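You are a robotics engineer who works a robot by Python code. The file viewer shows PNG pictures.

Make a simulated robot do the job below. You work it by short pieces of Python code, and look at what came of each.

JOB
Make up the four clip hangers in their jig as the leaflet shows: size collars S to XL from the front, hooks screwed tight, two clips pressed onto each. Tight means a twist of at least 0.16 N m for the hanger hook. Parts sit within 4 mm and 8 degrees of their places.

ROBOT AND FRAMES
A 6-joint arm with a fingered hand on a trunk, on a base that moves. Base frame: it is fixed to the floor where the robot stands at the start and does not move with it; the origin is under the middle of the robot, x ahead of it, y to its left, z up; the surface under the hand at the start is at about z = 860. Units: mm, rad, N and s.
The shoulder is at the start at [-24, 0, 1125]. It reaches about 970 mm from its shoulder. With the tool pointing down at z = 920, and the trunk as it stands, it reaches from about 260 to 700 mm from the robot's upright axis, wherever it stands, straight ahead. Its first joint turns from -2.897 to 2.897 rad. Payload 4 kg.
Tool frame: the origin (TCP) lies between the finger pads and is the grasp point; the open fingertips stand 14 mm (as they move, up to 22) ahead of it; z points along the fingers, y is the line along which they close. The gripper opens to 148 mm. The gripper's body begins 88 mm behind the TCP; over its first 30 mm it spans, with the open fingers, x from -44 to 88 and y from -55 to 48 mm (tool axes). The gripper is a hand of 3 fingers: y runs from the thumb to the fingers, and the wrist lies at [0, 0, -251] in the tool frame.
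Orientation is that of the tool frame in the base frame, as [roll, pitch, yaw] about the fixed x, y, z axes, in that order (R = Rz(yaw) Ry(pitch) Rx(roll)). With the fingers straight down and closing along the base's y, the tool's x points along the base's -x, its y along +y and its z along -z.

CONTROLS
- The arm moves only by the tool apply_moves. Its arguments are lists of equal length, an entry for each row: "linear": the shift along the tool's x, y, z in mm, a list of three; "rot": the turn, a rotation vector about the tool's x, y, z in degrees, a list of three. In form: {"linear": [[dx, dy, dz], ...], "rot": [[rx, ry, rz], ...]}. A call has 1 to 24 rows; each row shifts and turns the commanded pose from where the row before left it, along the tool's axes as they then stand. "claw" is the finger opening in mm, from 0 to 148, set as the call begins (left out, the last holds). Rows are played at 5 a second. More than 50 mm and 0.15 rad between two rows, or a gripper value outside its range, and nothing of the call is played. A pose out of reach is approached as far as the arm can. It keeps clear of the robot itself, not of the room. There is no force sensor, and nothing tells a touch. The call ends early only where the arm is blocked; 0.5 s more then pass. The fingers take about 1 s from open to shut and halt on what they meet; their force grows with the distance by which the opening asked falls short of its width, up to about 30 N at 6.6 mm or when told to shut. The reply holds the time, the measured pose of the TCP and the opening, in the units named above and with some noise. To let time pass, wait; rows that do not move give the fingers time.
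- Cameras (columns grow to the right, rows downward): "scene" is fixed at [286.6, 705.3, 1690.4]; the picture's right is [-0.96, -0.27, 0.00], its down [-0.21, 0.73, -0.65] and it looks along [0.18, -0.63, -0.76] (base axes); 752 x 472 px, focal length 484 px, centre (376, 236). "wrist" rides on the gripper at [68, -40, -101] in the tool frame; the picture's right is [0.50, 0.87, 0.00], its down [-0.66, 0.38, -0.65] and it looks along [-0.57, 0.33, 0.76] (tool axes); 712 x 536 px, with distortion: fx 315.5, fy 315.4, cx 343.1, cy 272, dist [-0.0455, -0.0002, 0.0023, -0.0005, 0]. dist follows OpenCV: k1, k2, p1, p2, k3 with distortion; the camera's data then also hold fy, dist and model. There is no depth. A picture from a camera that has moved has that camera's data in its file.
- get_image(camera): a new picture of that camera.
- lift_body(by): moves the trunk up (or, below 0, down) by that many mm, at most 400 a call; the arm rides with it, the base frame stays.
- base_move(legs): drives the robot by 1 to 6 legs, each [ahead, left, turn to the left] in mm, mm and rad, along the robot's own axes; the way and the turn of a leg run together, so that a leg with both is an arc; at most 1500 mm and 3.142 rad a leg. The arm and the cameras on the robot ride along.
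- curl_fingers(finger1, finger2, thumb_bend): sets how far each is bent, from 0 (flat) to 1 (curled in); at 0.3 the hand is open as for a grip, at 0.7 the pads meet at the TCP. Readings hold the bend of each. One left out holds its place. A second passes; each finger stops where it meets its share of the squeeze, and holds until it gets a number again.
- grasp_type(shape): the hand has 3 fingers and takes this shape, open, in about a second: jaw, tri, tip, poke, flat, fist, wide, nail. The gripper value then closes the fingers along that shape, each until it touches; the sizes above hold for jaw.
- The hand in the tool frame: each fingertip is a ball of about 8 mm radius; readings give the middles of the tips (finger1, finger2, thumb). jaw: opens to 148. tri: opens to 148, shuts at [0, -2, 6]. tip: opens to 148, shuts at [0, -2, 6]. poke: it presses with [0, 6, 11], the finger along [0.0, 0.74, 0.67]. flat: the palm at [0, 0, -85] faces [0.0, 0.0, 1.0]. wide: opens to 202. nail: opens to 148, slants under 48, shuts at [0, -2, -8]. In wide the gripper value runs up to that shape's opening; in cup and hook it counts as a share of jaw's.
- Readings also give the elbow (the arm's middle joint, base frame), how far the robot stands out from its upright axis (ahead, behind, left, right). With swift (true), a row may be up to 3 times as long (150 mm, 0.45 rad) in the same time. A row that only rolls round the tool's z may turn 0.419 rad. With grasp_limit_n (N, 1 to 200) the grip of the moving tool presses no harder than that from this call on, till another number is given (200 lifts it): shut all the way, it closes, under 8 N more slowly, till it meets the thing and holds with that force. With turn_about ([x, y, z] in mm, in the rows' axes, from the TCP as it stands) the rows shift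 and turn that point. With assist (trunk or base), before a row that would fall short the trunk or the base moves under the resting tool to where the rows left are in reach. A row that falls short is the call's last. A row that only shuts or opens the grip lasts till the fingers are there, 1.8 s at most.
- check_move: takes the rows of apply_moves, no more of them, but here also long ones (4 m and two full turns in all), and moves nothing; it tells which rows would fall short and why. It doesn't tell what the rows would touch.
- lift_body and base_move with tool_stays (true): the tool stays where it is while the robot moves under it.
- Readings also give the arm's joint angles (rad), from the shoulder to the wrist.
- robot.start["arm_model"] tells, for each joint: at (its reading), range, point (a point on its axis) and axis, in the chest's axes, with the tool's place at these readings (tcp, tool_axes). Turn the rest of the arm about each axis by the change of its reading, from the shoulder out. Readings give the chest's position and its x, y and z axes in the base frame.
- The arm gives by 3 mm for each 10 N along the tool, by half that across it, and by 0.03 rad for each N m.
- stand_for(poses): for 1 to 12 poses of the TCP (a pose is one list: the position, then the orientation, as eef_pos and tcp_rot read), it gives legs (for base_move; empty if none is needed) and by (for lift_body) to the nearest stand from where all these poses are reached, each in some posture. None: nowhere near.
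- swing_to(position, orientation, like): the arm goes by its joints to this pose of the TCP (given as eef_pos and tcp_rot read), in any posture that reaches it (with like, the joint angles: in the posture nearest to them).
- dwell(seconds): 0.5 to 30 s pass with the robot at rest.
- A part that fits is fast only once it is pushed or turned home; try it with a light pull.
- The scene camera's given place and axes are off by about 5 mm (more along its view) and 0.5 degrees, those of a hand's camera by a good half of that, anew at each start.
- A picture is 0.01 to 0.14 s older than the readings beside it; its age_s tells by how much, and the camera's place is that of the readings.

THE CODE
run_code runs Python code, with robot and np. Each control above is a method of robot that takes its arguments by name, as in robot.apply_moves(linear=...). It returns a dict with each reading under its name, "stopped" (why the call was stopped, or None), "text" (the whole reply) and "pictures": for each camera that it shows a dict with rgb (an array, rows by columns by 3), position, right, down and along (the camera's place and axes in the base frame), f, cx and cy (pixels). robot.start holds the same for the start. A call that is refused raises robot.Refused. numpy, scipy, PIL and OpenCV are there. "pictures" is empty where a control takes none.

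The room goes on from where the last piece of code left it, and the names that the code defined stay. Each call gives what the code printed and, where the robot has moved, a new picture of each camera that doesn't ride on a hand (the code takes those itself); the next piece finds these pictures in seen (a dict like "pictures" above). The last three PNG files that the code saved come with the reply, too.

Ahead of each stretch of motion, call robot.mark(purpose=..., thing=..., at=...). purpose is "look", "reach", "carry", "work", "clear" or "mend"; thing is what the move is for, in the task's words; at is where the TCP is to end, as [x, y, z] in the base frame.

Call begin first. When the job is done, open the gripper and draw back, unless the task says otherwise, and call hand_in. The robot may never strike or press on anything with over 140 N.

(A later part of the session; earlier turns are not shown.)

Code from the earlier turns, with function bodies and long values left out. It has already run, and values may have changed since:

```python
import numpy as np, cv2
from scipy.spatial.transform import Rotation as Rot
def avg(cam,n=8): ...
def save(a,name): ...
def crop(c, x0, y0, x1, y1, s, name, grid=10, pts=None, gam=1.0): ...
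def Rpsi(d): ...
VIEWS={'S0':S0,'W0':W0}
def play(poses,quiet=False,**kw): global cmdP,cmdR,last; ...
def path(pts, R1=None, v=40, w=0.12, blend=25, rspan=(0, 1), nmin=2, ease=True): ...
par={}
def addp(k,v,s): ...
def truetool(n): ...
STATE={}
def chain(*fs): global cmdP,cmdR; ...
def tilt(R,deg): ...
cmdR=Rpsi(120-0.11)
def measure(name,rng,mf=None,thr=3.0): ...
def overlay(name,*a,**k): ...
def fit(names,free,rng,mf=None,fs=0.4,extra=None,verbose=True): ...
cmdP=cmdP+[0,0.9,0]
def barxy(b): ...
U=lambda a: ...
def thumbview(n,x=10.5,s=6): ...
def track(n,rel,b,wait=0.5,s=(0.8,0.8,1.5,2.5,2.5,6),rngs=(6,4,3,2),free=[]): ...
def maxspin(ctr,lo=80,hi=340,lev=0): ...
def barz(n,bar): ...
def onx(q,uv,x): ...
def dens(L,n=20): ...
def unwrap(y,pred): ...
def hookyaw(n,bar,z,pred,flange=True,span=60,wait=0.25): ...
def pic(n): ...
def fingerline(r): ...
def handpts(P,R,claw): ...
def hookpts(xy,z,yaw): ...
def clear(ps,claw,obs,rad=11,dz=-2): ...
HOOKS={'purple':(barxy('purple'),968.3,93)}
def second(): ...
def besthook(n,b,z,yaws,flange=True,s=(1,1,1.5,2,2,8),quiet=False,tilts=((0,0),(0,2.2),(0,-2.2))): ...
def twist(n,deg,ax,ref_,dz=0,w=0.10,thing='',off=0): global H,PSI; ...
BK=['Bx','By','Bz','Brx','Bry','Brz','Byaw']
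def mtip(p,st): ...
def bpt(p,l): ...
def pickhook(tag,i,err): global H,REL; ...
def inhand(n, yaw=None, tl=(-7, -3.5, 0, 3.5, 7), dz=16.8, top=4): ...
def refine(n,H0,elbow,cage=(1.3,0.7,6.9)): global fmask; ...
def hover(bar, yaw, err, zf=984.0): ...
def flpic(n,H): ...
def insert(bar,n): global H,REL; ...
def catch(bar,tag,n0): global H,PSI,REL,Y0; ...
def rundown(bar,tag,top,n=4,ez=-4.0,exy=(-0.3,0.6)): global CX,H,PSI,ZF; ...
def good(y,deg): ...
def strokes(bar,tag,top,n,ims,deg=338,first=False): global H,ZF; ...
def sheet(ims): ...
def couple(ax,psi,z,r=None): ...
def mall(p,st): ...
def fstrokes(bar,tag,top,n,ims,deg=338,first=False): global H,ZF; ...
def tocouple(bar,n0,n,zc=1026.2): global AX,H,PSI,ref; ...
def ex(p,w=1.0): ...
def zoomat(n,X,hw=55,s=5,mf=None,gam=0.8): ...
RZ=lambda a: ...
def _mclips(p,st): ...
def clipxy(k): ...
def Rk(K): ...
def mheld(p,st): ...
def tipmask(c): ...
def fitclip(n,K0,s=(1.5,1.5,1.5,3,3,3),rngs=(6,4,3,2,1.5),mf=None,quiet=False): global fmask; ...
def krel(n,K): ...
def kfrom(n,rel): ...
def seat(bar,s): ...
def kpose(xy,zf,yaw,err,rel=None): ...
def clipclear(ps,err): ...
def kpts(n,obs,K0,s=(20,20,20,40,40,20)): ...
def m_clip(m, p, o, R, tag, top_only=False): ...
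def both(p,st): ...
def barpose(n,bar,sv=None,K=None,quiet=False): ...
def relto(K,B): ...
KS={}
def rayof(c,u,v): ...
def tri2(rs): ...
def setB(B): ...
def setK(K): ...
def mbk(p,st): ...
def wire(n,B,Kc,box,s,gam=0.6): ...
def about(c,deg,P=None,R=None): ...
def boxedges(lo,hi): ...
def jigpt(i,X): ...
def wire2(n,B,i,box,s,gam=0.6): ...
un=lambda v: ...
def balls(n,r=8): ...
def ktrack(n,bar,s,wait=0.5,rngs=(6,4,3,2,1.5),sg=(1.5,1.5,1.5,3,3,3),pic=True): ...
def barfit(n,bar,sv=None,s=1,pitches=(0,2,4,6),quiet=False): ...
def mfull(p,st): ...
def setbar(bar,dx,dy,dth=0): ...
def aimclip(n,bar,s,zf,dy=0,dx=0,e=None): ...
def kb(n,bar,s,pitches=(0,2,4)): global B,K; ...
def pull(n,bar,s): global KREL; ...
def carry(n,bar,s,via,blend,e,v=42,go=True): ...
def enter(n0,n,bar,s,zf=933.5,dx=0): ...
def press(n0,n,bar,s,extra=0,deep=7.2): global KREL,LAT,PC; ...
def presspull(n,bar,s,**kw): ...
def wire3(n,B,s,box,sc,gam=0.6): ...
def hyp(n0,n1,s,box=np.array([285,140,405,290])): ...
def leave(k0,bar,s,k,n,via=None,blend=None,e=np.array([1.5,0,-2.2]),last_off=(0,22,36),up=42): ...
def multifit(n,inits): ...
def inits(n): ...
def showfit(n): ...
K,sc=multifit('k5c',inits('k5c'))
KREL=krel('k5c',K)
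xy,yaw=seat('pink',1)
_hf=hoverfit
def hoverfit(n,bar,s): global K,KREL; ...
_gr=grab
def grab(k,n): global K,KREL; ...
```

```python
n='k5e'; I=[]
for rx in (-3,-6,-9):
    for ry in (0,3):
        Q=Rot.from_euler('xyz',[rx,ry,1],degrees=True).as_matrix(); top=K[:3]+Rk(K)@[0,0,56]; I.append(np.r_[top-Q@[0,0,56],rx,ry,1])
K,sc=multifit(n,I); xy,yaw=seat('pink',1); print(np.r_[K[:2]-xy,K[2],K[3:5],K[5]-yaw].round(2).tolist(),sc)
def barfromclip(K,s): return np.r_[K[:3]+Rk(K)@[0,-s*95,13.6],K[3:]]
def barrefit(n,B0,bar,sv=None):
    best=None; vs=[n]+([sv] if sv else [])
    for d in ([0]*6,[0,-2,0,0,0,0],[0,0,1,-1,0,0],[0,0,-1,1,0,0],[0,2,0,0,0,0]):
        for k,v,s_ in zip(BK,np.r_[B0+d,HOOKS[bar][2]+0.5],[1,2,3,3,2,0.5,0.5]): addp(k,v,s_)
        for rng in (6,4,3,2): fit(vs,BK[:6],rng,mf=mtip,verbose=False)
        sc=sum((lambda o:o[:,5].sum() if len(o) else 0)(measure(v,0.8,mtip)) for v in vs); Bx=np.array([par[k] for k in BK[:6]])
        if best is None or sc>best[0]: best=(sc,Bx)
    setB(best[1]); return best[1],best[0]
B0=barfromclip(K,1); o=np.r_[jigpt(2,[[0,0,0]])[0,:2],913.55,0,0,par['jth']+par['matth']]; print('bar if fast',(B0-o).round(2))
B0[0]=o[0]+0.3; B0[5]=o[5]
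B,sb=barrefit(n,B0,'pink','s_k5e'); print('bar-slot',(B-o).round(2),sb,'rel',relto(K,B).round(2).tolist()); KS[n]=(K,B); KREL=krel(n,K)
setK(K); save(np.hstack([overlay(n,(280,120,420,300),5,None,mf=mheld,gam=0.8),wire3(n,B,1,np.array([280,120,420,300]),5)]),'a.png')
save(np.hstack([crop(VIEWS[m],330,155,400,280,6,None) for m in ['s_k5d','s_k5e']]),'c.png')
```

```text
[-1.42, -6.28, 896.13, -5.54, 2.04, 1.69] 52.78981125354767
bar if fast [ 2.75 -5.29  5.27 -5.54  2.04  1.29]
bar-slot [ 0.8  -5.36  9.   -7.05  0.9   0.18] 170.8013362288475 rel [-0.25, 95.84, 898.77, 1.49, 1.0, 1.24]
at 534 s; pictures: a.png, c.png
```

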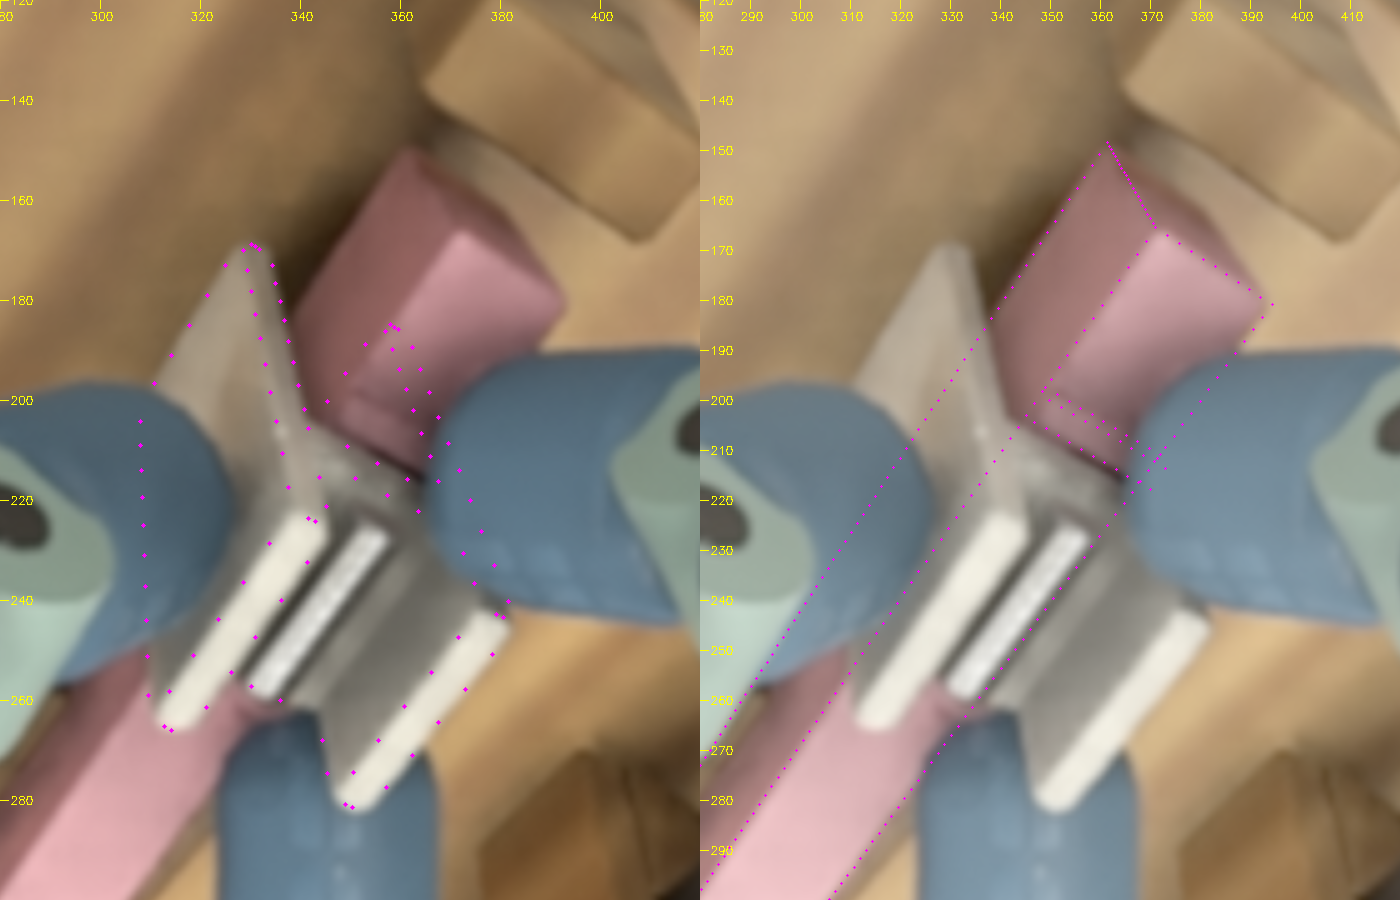

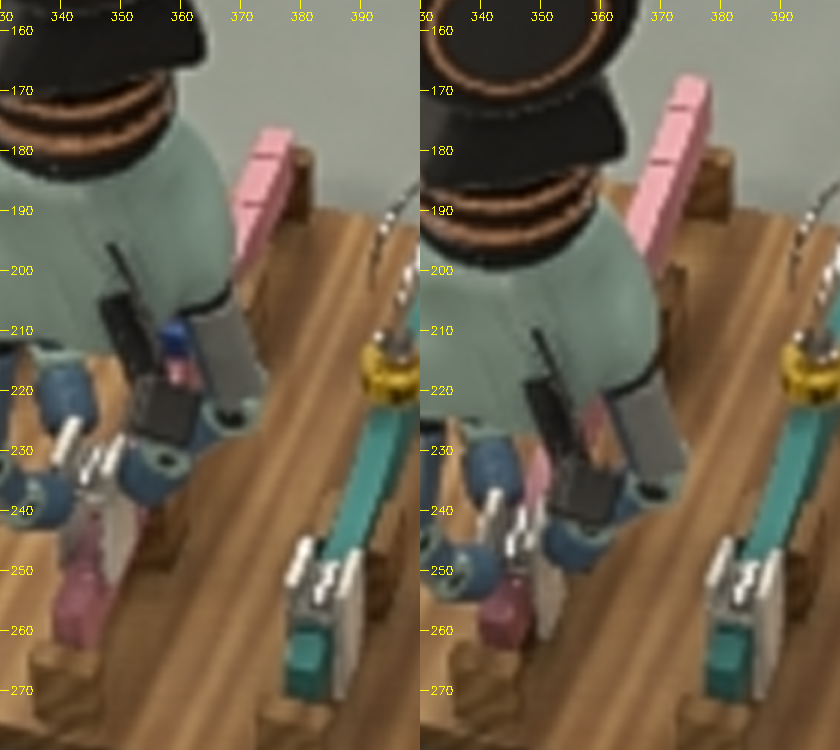

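```python
T,R=truetool('k5e'); e0=T-cmdP; dR=R@cmdR.T
setbar('pink',0.2,0.0); xy,yaw=seat('pink',1)
# turn by the bar's tilt rather than the clip's reading
p1,R1=kpose(xy+[0,0.3],900.3,yaw+0.8,np.array([-0.5,1.3,-1.8])); R1=tilt(dR.T@R1,[0.6,0.8,0]); p1=np.r_[xy+[0,0.3],900.3]-dR@R1@KREL[0]-[-0.5,1.3,-1.8]
pa=cmdP+[0.3,5.8,2.0]
ps=chain(lambda:path([pa],v=3,ease=False),lambda:path([p1],R1,v=2,w=0.03,ease=False))
hp=hookpts(*HOOKS['pink']); piv=np.array([519,87,913.5]); hpt=(hp-piv)@Rot.from_euler('x',-7,degrees=True).as_matrix().T+piv+[0,-5.8,0]
print((pa-cmdP).round(1),(p1-cmdP).round(1),np.degrees(Rot.from_matrix(R1@cmdR.T).as_rotvec()).round(1)); cl=clear(ps,24,[hp,hpt]); print(cl.tolist())
if cl[-1,0]>8:
    robot.mark(purpose='mend',thing='pink bar, tipped while pressing the clip',at=p1.tolist())
    play(ps); kb('k5g','pink',1,pitches=(0,2,4)); KREL=krel('k5g',K)
    save(np.hstack([crop(VIEWS[m],330,155,400,280,6,None) for m in ['s_k5d','s_k5e','s_k5g']]),'c.png')
```

```text
[0.3 5.8 2. ] [-1.1  3.3  6.1] [ 6.1 -1.2 -0.7]
[[31.9, 26.8], [33.4, 28.3], [34.9, 29.8], [32.7, 27.2], [30.5, 24.6], [28.0, 22.1], [25.5, 19.6]]
t 535.9 pos [517.9, 118.9, 955.8] err [-2.4  1.6 -0.2] roterr [-0.06 -0.31  0.38] grip 22.0 bend [0.64, 0.64, 0.64] stop None
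   tips [[15.6, 9.7, 7.0], [-17.1, 11.0, 4.7], [0.3, -16.9, 3.8]] q [-0.469, 0.651, 0.0, 1.401, 0.021, 0.89, 0.398]
k5g tool-cmd [-1.36  1.77 -1.8 ] clip [-0.6, -1.75, 899.66, -1.92, 0.36, 1.44] pred [-1.0, 0.58, 900.3, 0.4, 0.95, 1.04] score 52 tips [[15.6, 9.7, 7.0], [-17.1, 11.0, 4.7], [0.3, -16.9, 3.8]]
k5g bar [-0.82, 0.28, 4.51, -2.73, -0.43, -0.19] score 187
clip in bar [-0.21, 93.74, 899.6, 0.82, 0.72, 1.67] bridge y 93.2
at 536 s; pictures: scene, w.png, c.png
```

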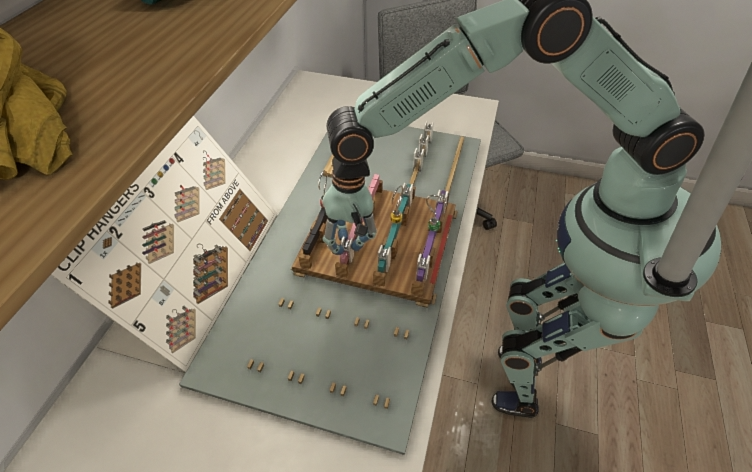

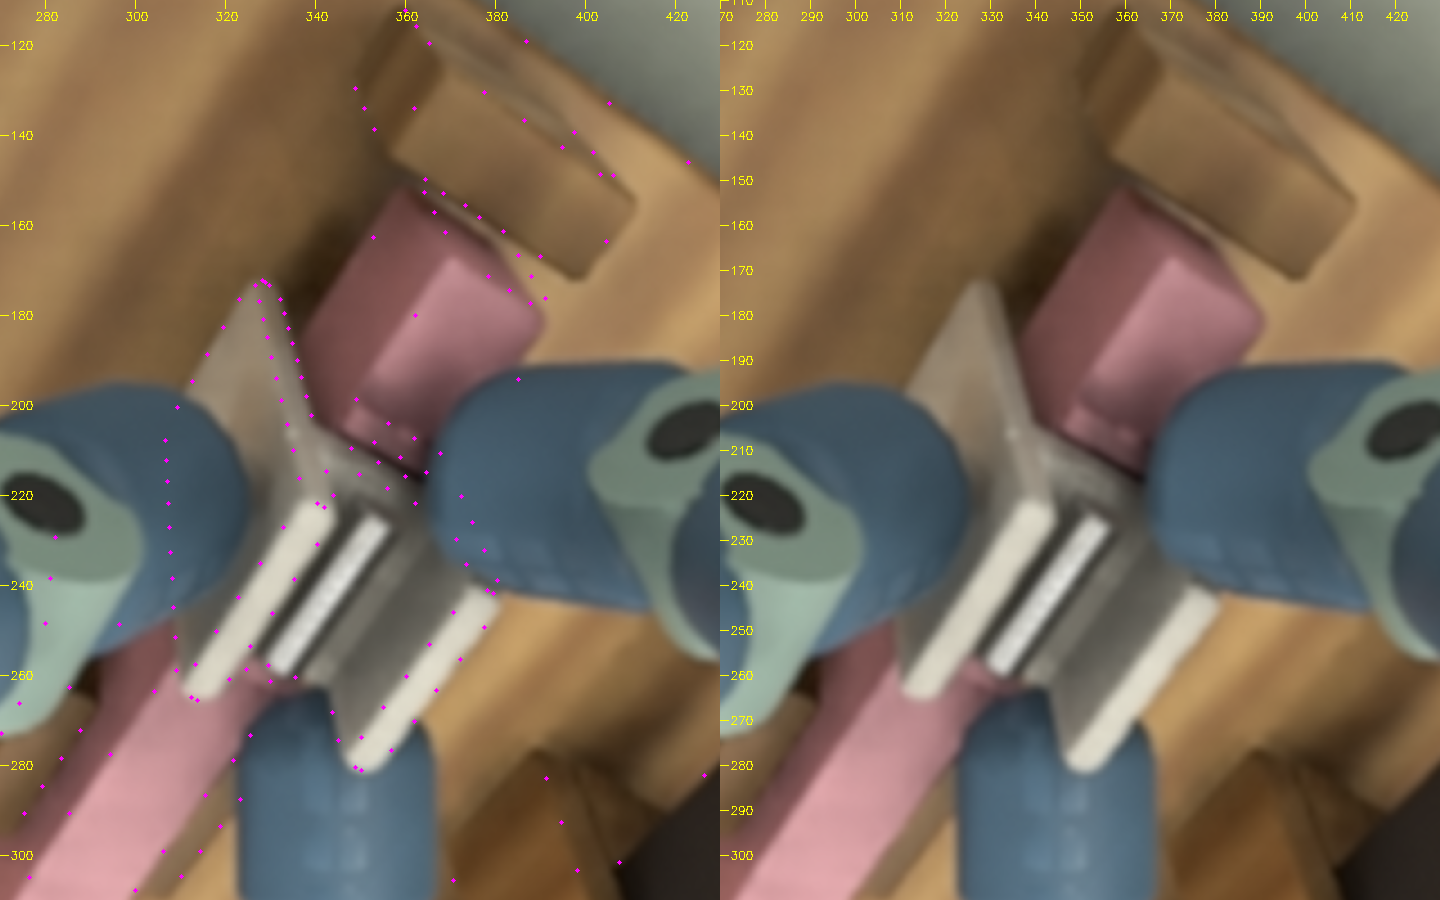

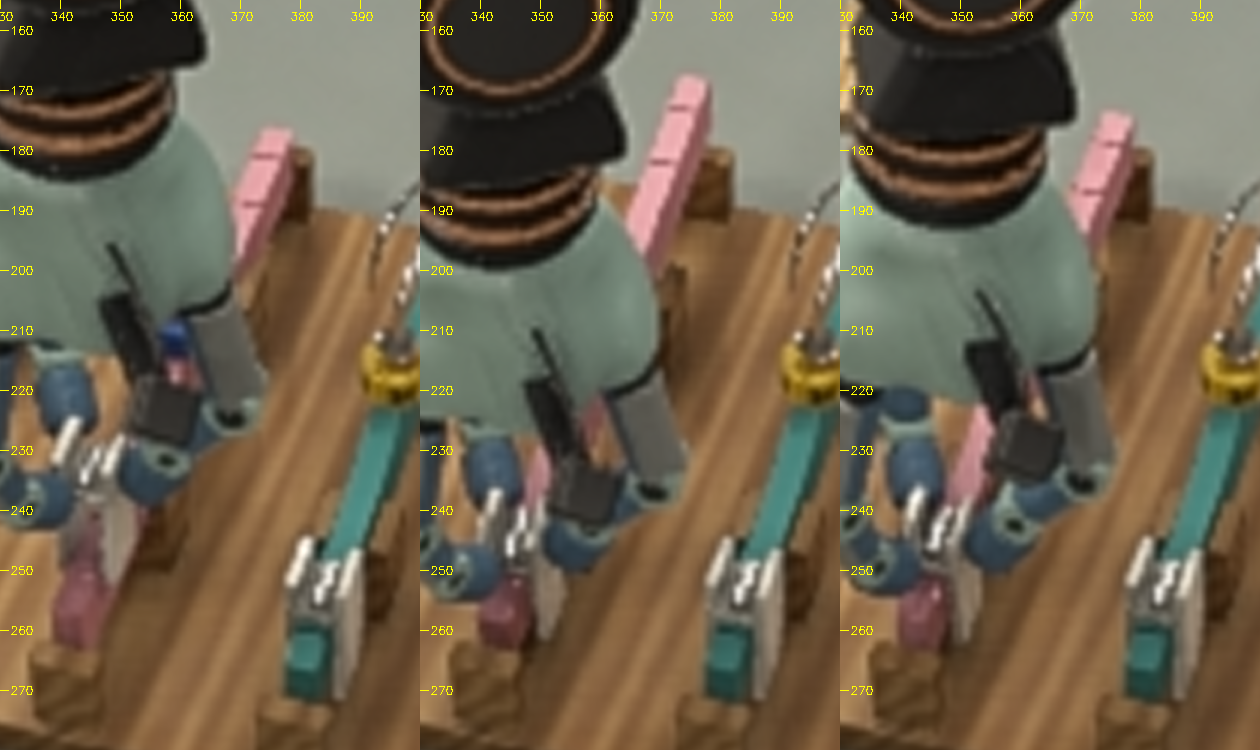

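```python
T,R=truetool('k5g'); cc=K[:3]+Rk(K)@[0,0,13.6]-(T-cmdP)
pa=cmdP+[0.4,2.4,0.3]; p1,R1=about(cc+[0.4,2.4,0.3],[1.8,0,0],pa); p1=p1+[0,0,0.4]
robot.mark(purpose='mend',thing='pink bar, tipped while pressing the clip',at=p1.tolist())
play(chain(lambda:path([pa],v=3,nmin=1,ease=False),lambda:path([p1],R1,v=2,w=0.03,ease=False)))
kb('k5h','pink',1,pitches=(0,2)); KREL=krel('k5h',K)
save(np.hstack([crop(VIEWS[m],330,155,400,280,6,None) for m in ['s_k5d','s_k5g','s_k5h']]),'c.png')
```

```text
t 536.7 pos [520.4, 119.7, 955.5] err [-0.3  1.3 -1.2] roterr [ 0.09 -0.33  0.58] grip 22.5 bend [0.64, 0.63, 0.64] stop None
   tips [[16.4, 7.7, 5.7], [-17.6, 10.9, 5.2], [0.3, -16.9, 3.8]] q [-0.459, 0.646, 0.0, 1.41, 0.059, 0.874, 0.363]
k5h tool-cmd [-0.22  1.57 -1.97] clip [0.74, 0.81, 900.28, 0.4, 0.28, 1.07] pred [0.98, 0.82, 900.18, -0.19, 0.29, 1.55] score 52 tips [[16.4, 7.7, 5.7], [-17.6, 10.9, 5.2], [0.3, -16.9, 3.8]]
k5h bar [0.03, 0.51, 0.14, -0.05, -0.08, -0.62] score 181
clip in bar [-0.34, 95.32, 900.22, 0.45, 0.36, 1.7] bridge y 95.02
at 537 s; pictures: scene, w.png, c.png
```

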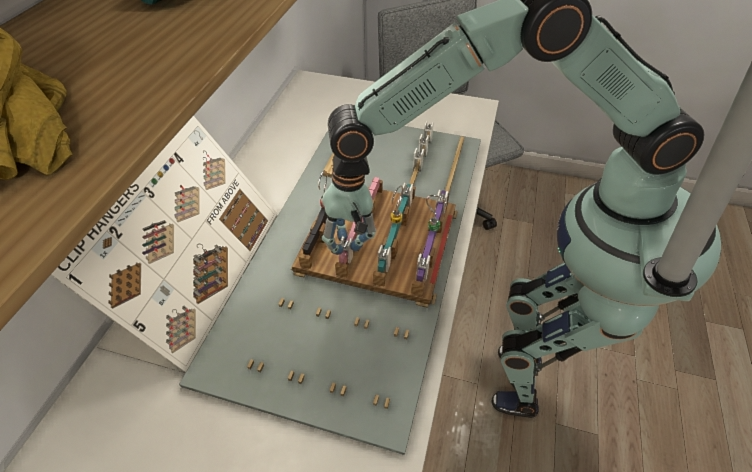

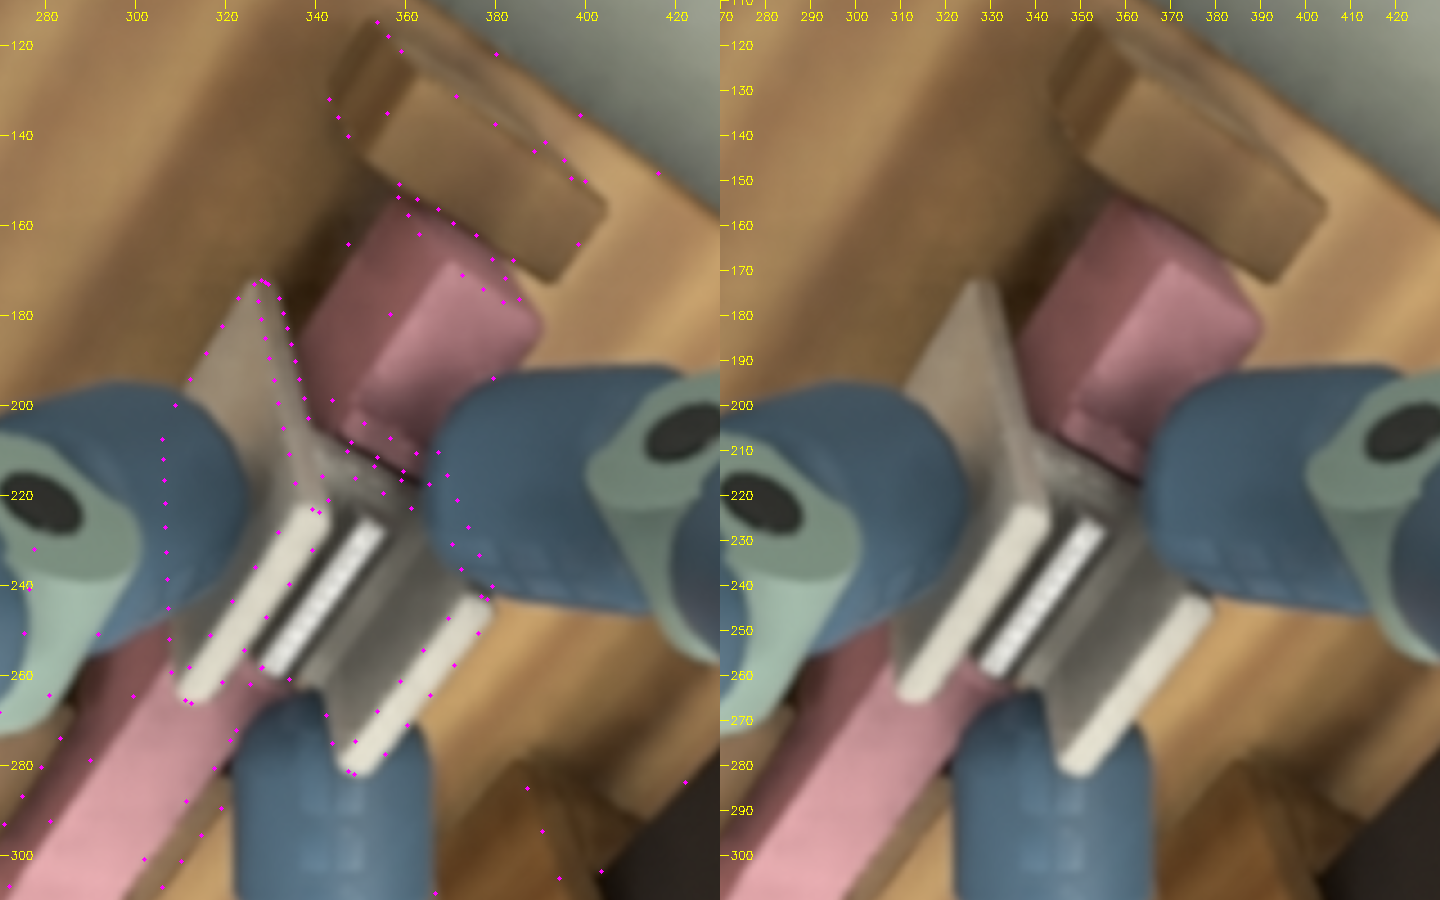

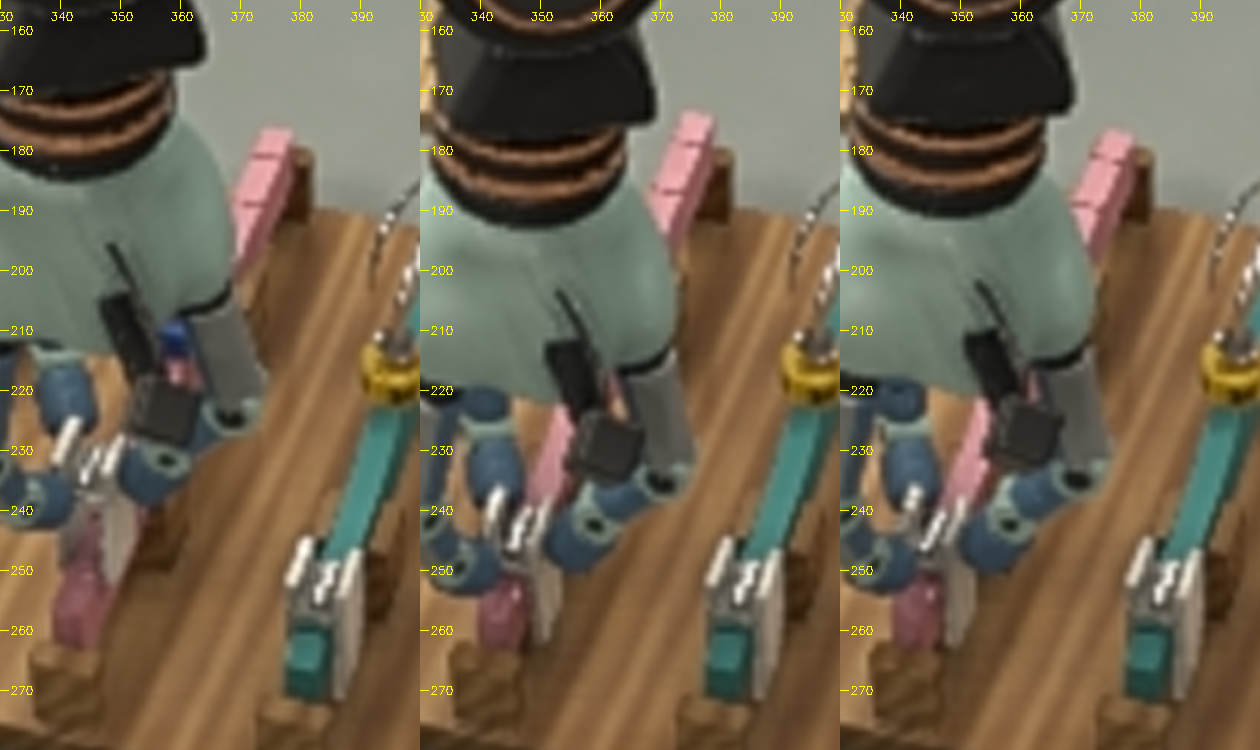

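```python
p=cmdP.copy(); d=np.r_[-U(90+seat('pink',1)[1]),0]; e_before=truetool('k5h')[0]-cmdP
tgt=p+d*6.3+[-0.3,0,-5.8]
robot.mark(purpose='work',thing='clip onto pink bar, left end',at=tgt.tolist())
play(chain(lambda:path([p+d*5.5+[-0.3,0,0.2]],v=3,ease=False),lambda:path([p+d*6.3+[-0.3,0,-2],tgt],v=2.2,blend=0.7,ease=False)))
KREL=(KREL[0]+cmdR.T@(-d*1.2+[0,0,1]),KREL[1]); kb('k5i','pink',1); KREL=krel('k5i',K)
give=truetool('k5i')[0]-cmdP-e_before; print('give',give.round(2))
if abs(B[3])<1.5 and give[2]>3.0:
    pull('k5j','pink',1); hyp('k5i','k5j',1)
```

```text
t 537.9 pos [518.6, 116.1, 954.9] err [-1.8  4.   4. ] roterr [ 0.22 -0.49  0.39] grip 23.4 bend [0.63, 0.65, 0.64] stop None
   tips [[18.4, 10.5, 5.7], [-15.9, 11.1, 5.1], [-0.1, -16.3, 5.9]] q [-0.452, 0.639, 0.0, 1.428, 0.068, 0.857, 0.349]
k5i tool-cmd [-1.08  4.41  2.3 ] clip [-0.06, -0.57, 899.64, 0.46, 0.56, 1.42] pred [-0.34, -1.11, 899.76, 0.75, 0.14, 1.02] score 55 tips [[18.4, 10.5, 5.7], [-15.9, 11.1, 5.1], [-0.1, -16.3, 5.9]]
k5i bar [-0.54, 0.81, 1.09, -0.38, -0.21, -0.32] score 176
clip in bar [-0.09, 93.72, 899.17, 0.84, 0.76, 1.75] bridge y 93.16
give [-0.86  2.84  4.27]
k5j tool-cmd [-0.47  1.47 -2.2 ] clip [-0.15, -0.17, 903.52, 1.71, 1.0, 1.34] pred [0.13, -0.88, 903.34, 0.29, 1.05, 1.44] score 54 tips [[16.1, 10.5, 6.0], [-17.3, 9.3, 5.2], [-0.2, -16.4, 4.7]]
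k5j bar [-0.28, 0.6, 2.29, 1.0, -0.07, -0.35] score 187
clip in bar [-0.46, 93.99, 899.59, 0.72, 1.09, 1.67] bridge y 93.51
if fast, bar [-0.14  0.09  1.85  1.24  0.48 -0.09]
at 539 s; pictures: scene, w.png, b.png
```

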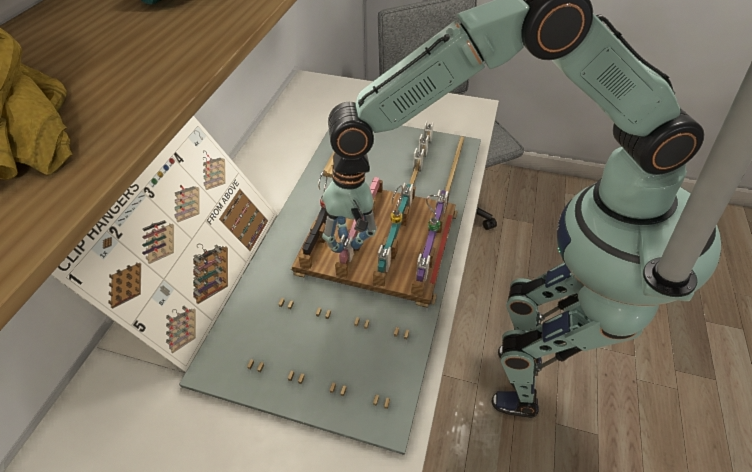

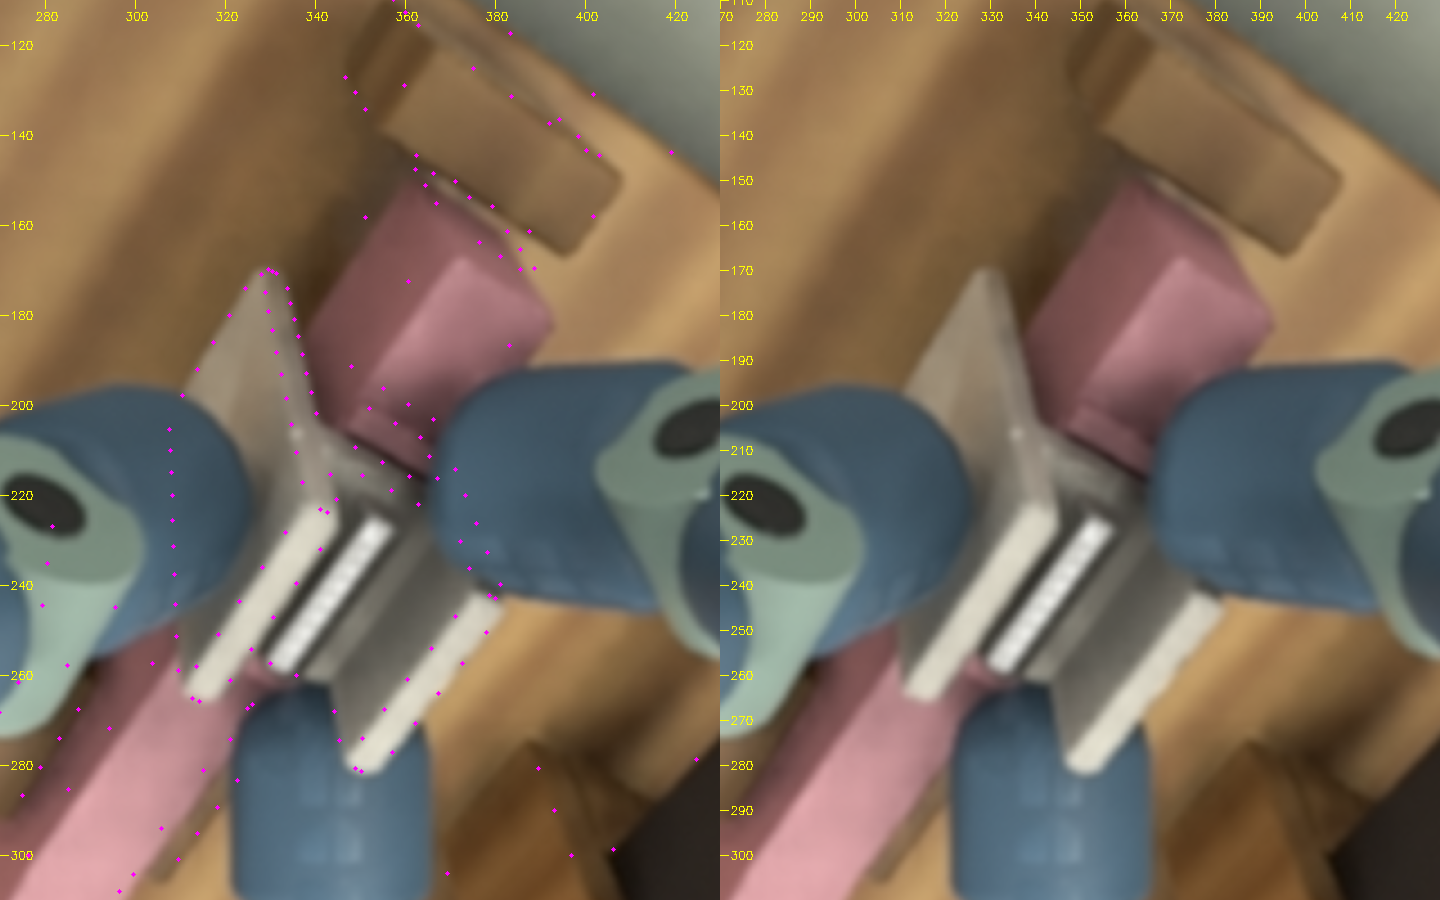

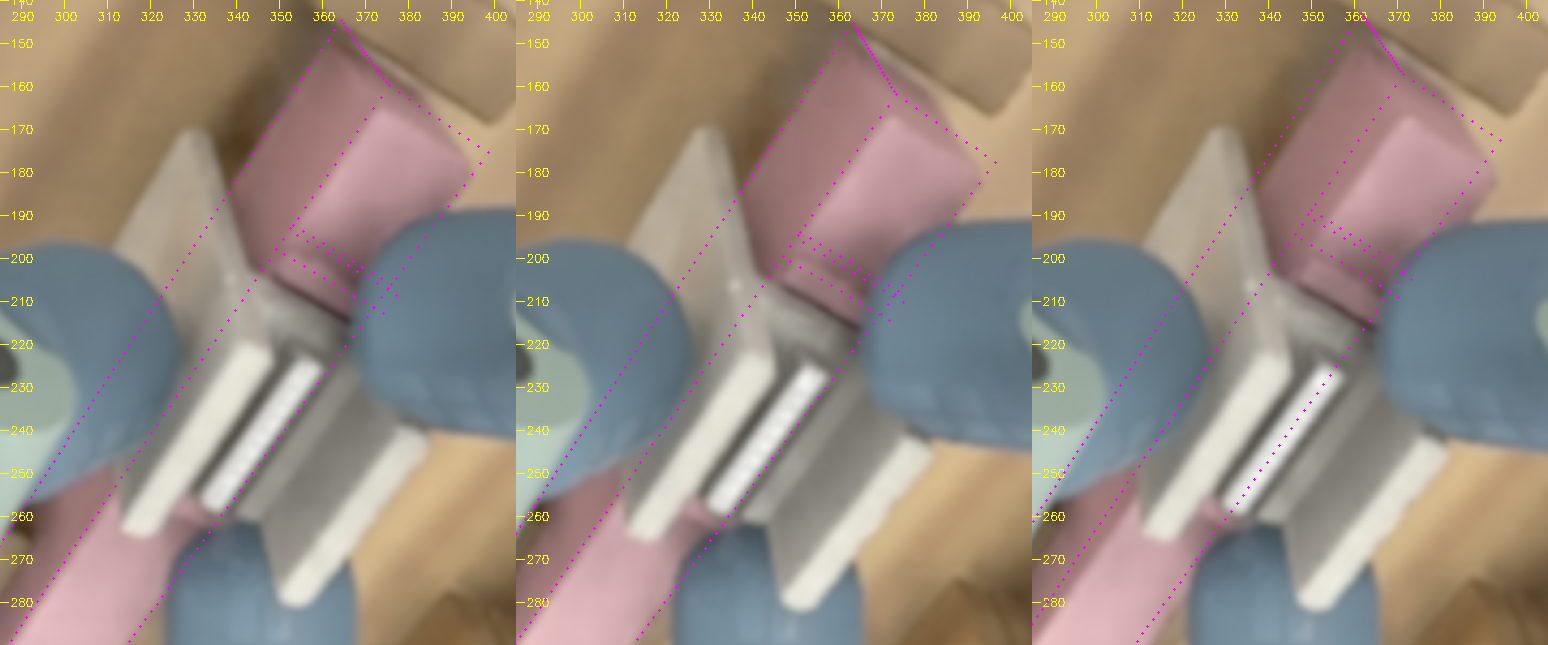

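```python
leave('B0','pink',1,'B1','k6',via=[[497,85,1080],[482,-25,1080]],blend=[20,38,50,25],e=np.array([0.7,1.8,-2.4]))
```

```text
13 hook clearance [84.3 28.6 21.3 43.3] [[520.0, 116.0, 969.0], [518.0, 114.0, 1001.0], [508.0, 100.0, 1041.0], [497.0, 74.0, 1074.0], [490.0, 31.0, 1080.0], [483.0, -13.0, 1077.0], [476.0, -55.0, 1066.0], [469.0, -96.0, 1049.0], [462.0, -136.0, 1032.0], [455.0, -176.0, 1015.0], [449.0, -214.0, 993.0], [448.0, -230.0, 971.0], [448.0, -236.0, 962.0]]
t 543.7 pos [448.5, -235.6, 960.6] err [ 0.7  0.2 -1.8] roterr [ 0.17 -0.21  0.3 ] grip 40.8 bend [0.58, 0.59, 0.59] stop None
   tips [[25.7, 14.5, 6.2], [-23.7, 14.9, 6.5], [-0.1, -29.1, 5.8]] q [0.143, 0.367, 0.0, 1.887, 0.035, 0.754, -0.162]
tool-cmd [ 0.83  0.92 -2.82] hand-clip [ 3.17 -0.89] yaw -0.25 [ 0.19 -0.19  0.42]
at 544 s; pictures: scene, a.png
```

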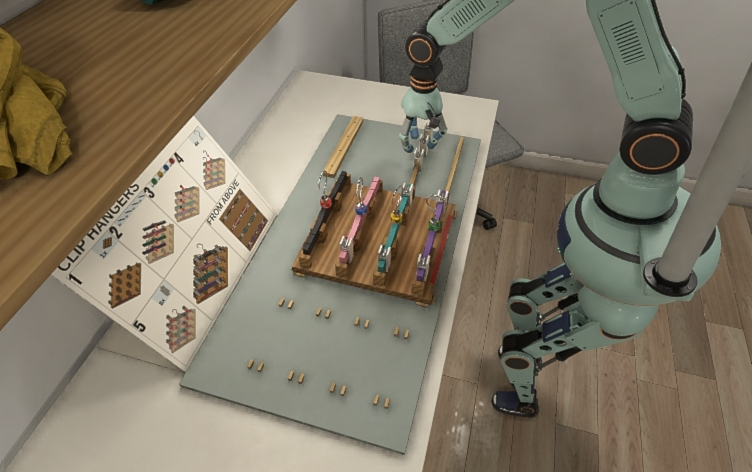

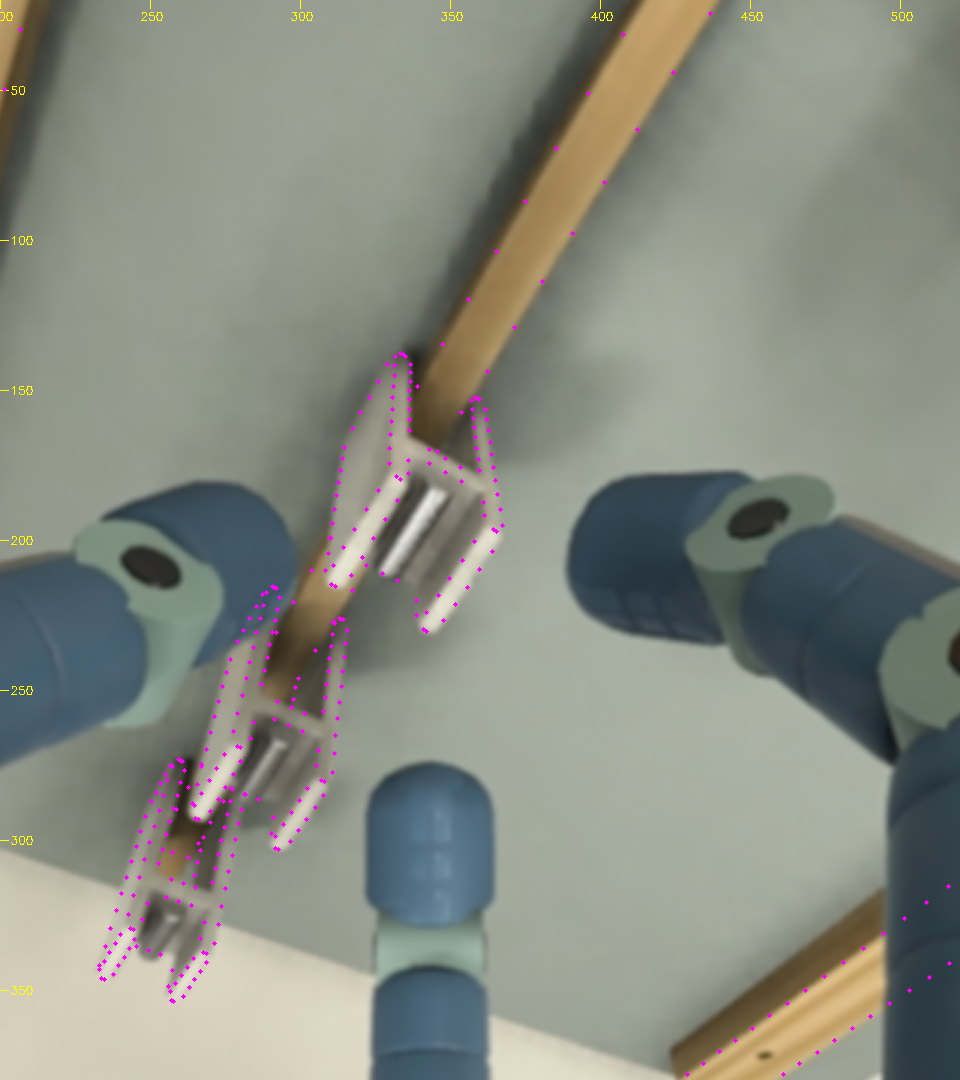

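```python
grab('B1','k6')
if np.abs(K[3:5]).max()<4:
    carry('k6','pink',-1,lambda p:[p+[-25,-65,14],p+[-1,-5,15]],[30,35,12],(0.0,2.0,-2.4),v=38)
```

```text
t 546.3 pos [447.9, -233.8, 926.8] err [ 0.3  1.1 -1.8] roterr [ 0.17 -0.09  0.23] grip 23.6 bend [0.64, 0.65, 0.63] stop None
   tips [[17.1, 8.3, 5.0], [-16.3, 9.5, 5.7], [-0.2, -19.1, 4.7]] q [0.14, 0.426, 0.0, 1.906, 0.037, 0.677, -0.152]
tool-cmd [ 0.8   1.62 -2.24] clip-rail [0.03, 0.64, 1.48, -0.65, 0.64, 2.3] score 63 hand-clip [2.95e+00 1.00e-02 5.51e+01]
   refit [445.41, -233.19, 871.61, -0.73, 0.58, 1.5] 63 [-0.11 -3.11 54.78]
9 clip, finger clearance (np.float64(62.3), np.float64(36.2))
[[448.0, -235.0, 938.0], [448.0, -233.0, 963.0], [458.0, -213.0, 987.0], [472.0, -184.0, 999.0], [486.0, -155.0, 1011.0], [500.0, -124.0, 1018.0], [513.0, -93.0, 1019.0], [519.0, -75.0, 1012.0], [520.0, -73.0, 1004.0]]
t 548.5 pos [519.9, -71.0, 1002.4] err [-0.   1.7 -1.8] roterr [ 0.1  -0.11  0.27] grip 22.6 bend [0.64, 0.64, 0.64] stop None
   tips [[17.1, 8.3, 5.0], [-16.3, 9.5, 5.7], [0.1, -17.5, 5.4]] q [-0.182, 0.463, 0.0, 1.569, -0.014, 0.963, 0.241]
k6c tool-cmd [-0.02  2.55 -2.12] bar-slot [-0.06  0.45] -0.09 clip [0.4, 0.15, 947.52, -0.19, 0.28, 0.04] pred [0.32, 0.05, 947.27, -0.06, -0.14, -0.02] score 67
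   refit [0.39, 0.19, 947.56, -0.15, 0.28, 0.08] 67
at 549 s; pictures: scene, w.png
```

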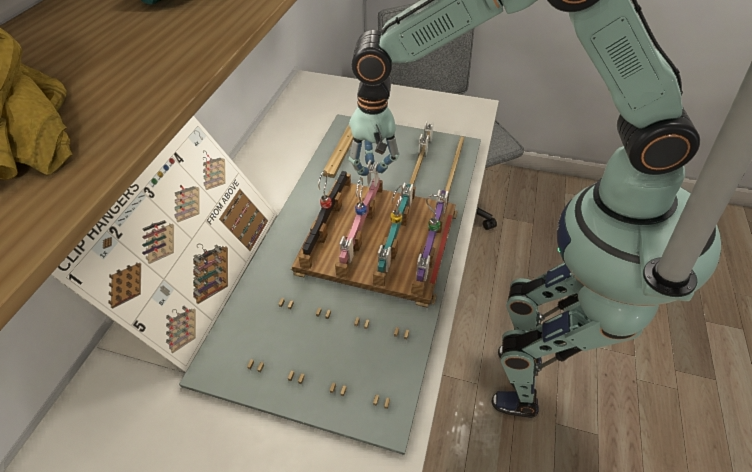

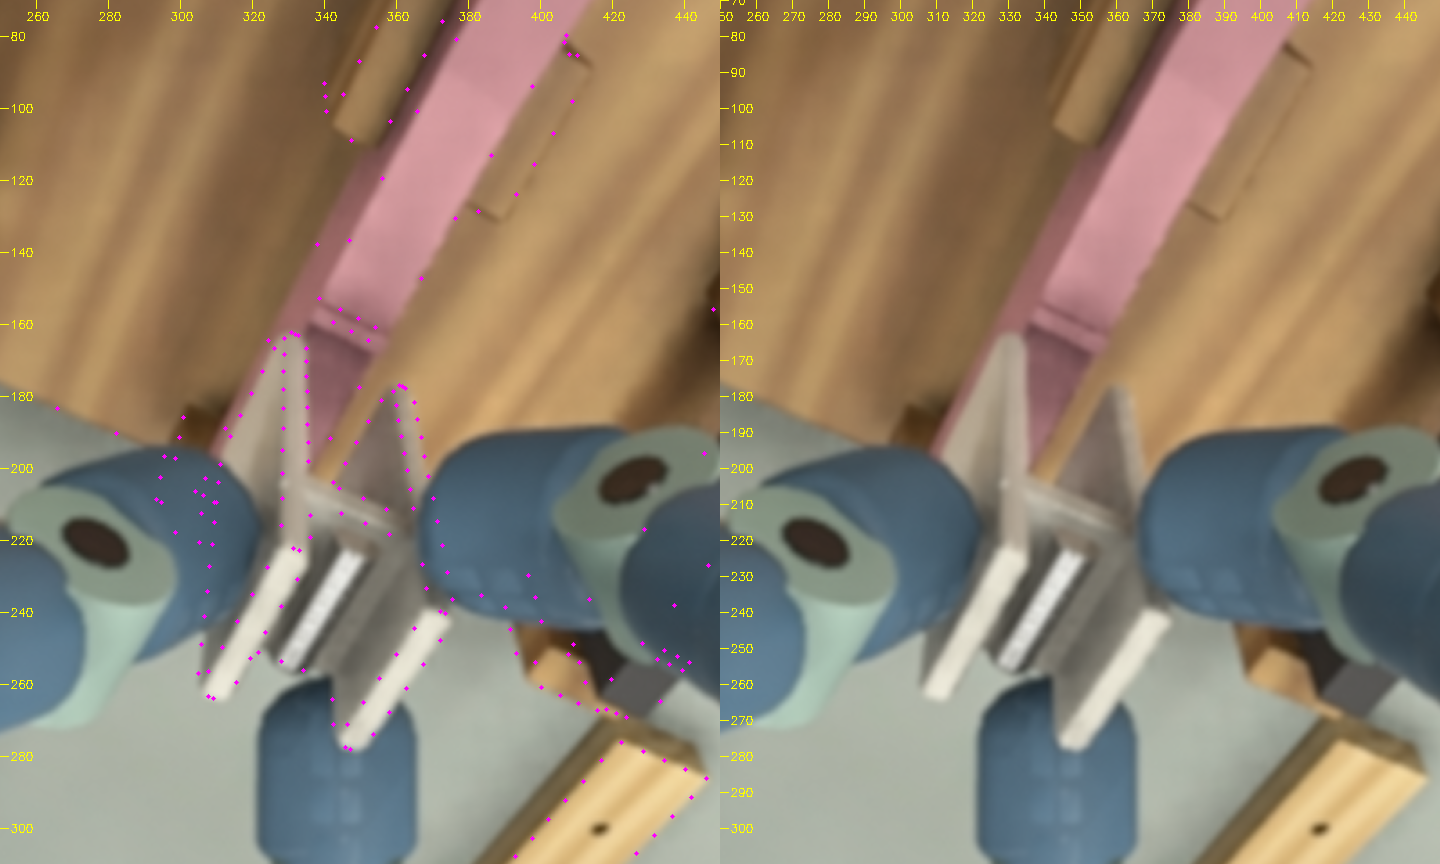

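```python
def lower(n0,n,bar,s,zf=905):
    p,R1=aimclip(n0,bar,s,zf)
    robot.mark(purpose='carry',thing='clip onto %s bar, %s end'%(bar,'left' if s>0 else 'right'),at=p.tolist())
    play(path([p],R1,v=12,rspan=(0,0.4)),quiet=True)
    hoverfit(n,bar,s); VIEWS['s_'+n]=avg('scene',6); VIEWS['s_'+n]['st']=dict(STATE); return barfit(n,bar,'s_'+n,s=s,pitches=(0,3))
def entered(n,bar,s):
    xy,_=seat(bar,s); return abs(B[3])<1.5 and abs(K[0]-xy[0])<1.3 and K[2]<935.3
B=enter('k6c','k6x','pink',-1)
if entered('k6x','pink',-1): B=lower('k6x','k6d','pink',-1)
```

```text
k6x tool-cmd [-0.07  2.27 -1.87] bar-slot [0.05 0.39] -0.09 clip [-0.5, -0.51, 933.85, -0.42, 0.33, -0.05] pred [-0.43, -0.3, 933.76, -0.08, 0.3, 0.12] score 65
   refit [-0.52, -0.54, 933.84, -0.46, 0.36, -0.19] 67
k6x bar [-0.2, -1.04, -0.09, -0.32, 0.07, 0.01] score 205
k6d tool-cmd [-0.27  1.97 -1.74] bar-slot [0.13 0.34] -0.07 clip [-0.27, 0.47, 905.1, 0.87, -0.05, 0.48] pred [-0.32, -0.11, 905.13, 0.14, -0.0, -0.19] score 50
   refit [-0.29, 0.51, 905.04, 0.97, -0.0, 0.45] 51
k6d bar [-1.04, 1.9, 1.78, 3.82, 1.16, 1.16] score 200
at 551 s; pictures: scene, w.png
```

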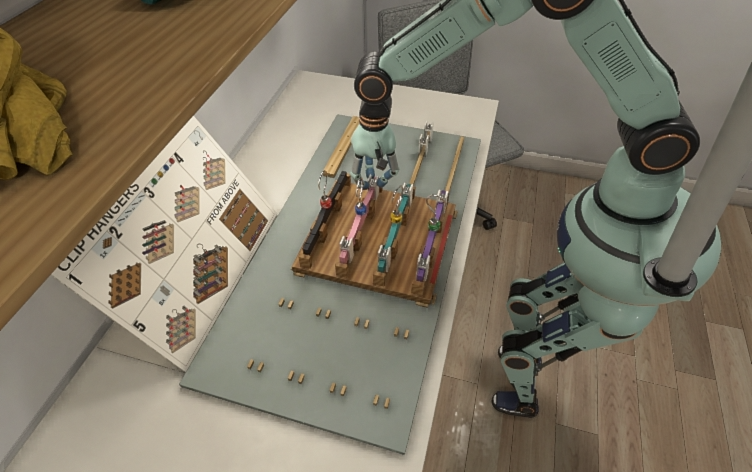

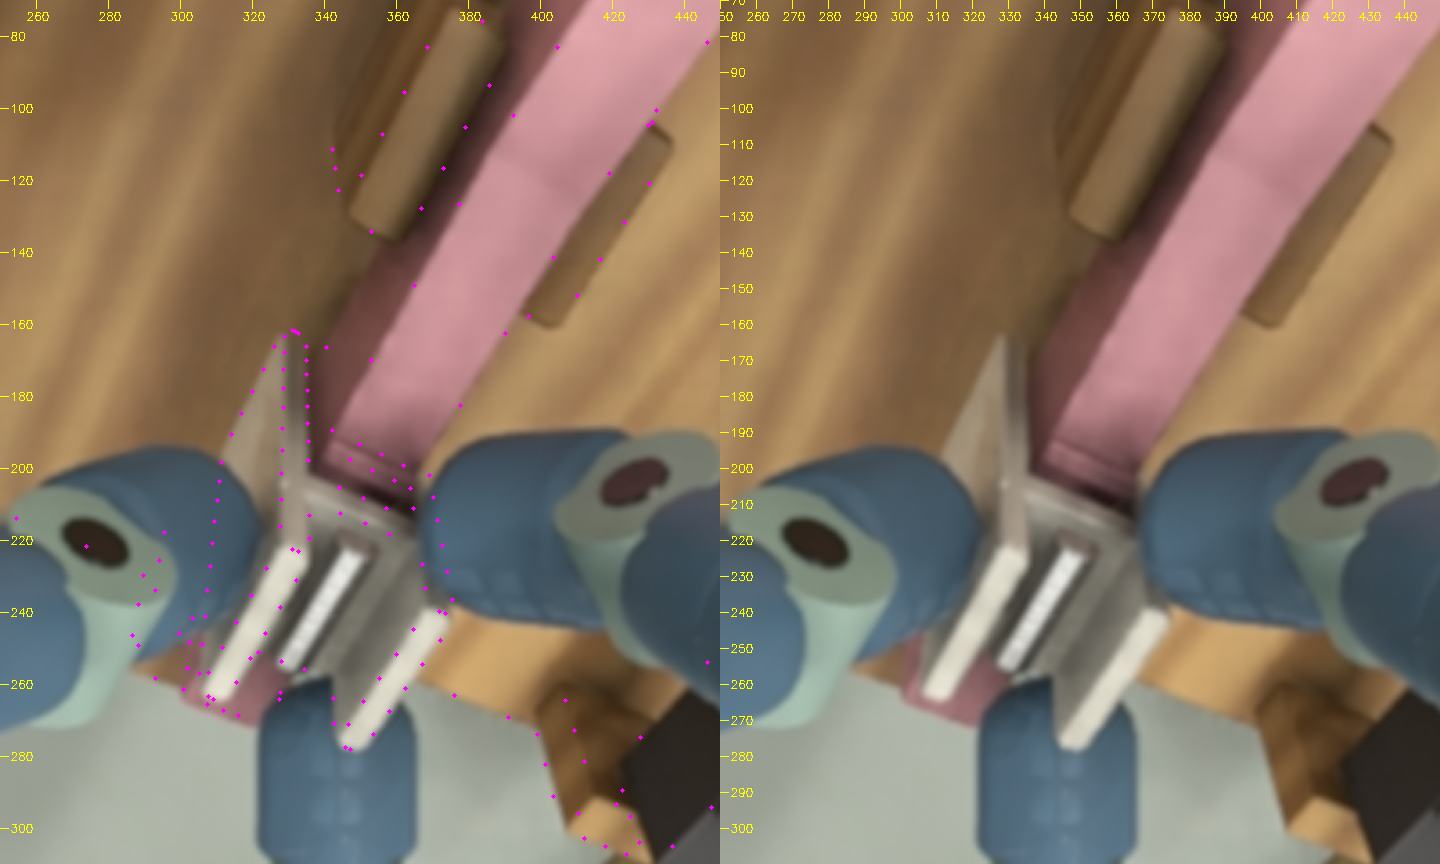

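```python
def levelB(bar,dy=0): return np.r_[barxy(bar)+[0,dy],913.55,0,0,par[bar+'Jth']+par['matth']]
box=np.array([290,150,400,285])
save(np.hstack([wire3('k6d',levelB('pink',d),-1,box,6.5) for d in (0,-1.0)]),'b.png')
save(np.hstack([crop(VIEWS[m],330,165,400,280,6,None) for m in ['s_k6x','s_k6d']]),'c.png')
save(np.hstack([wire3('k6x',levelB('pink',d),-1,np.array([310,130,390,210]),8) for d in (0,-1.0)]),'a.png')
```

```text
at 551 s; pictures: b.png, c.png, a.png
```

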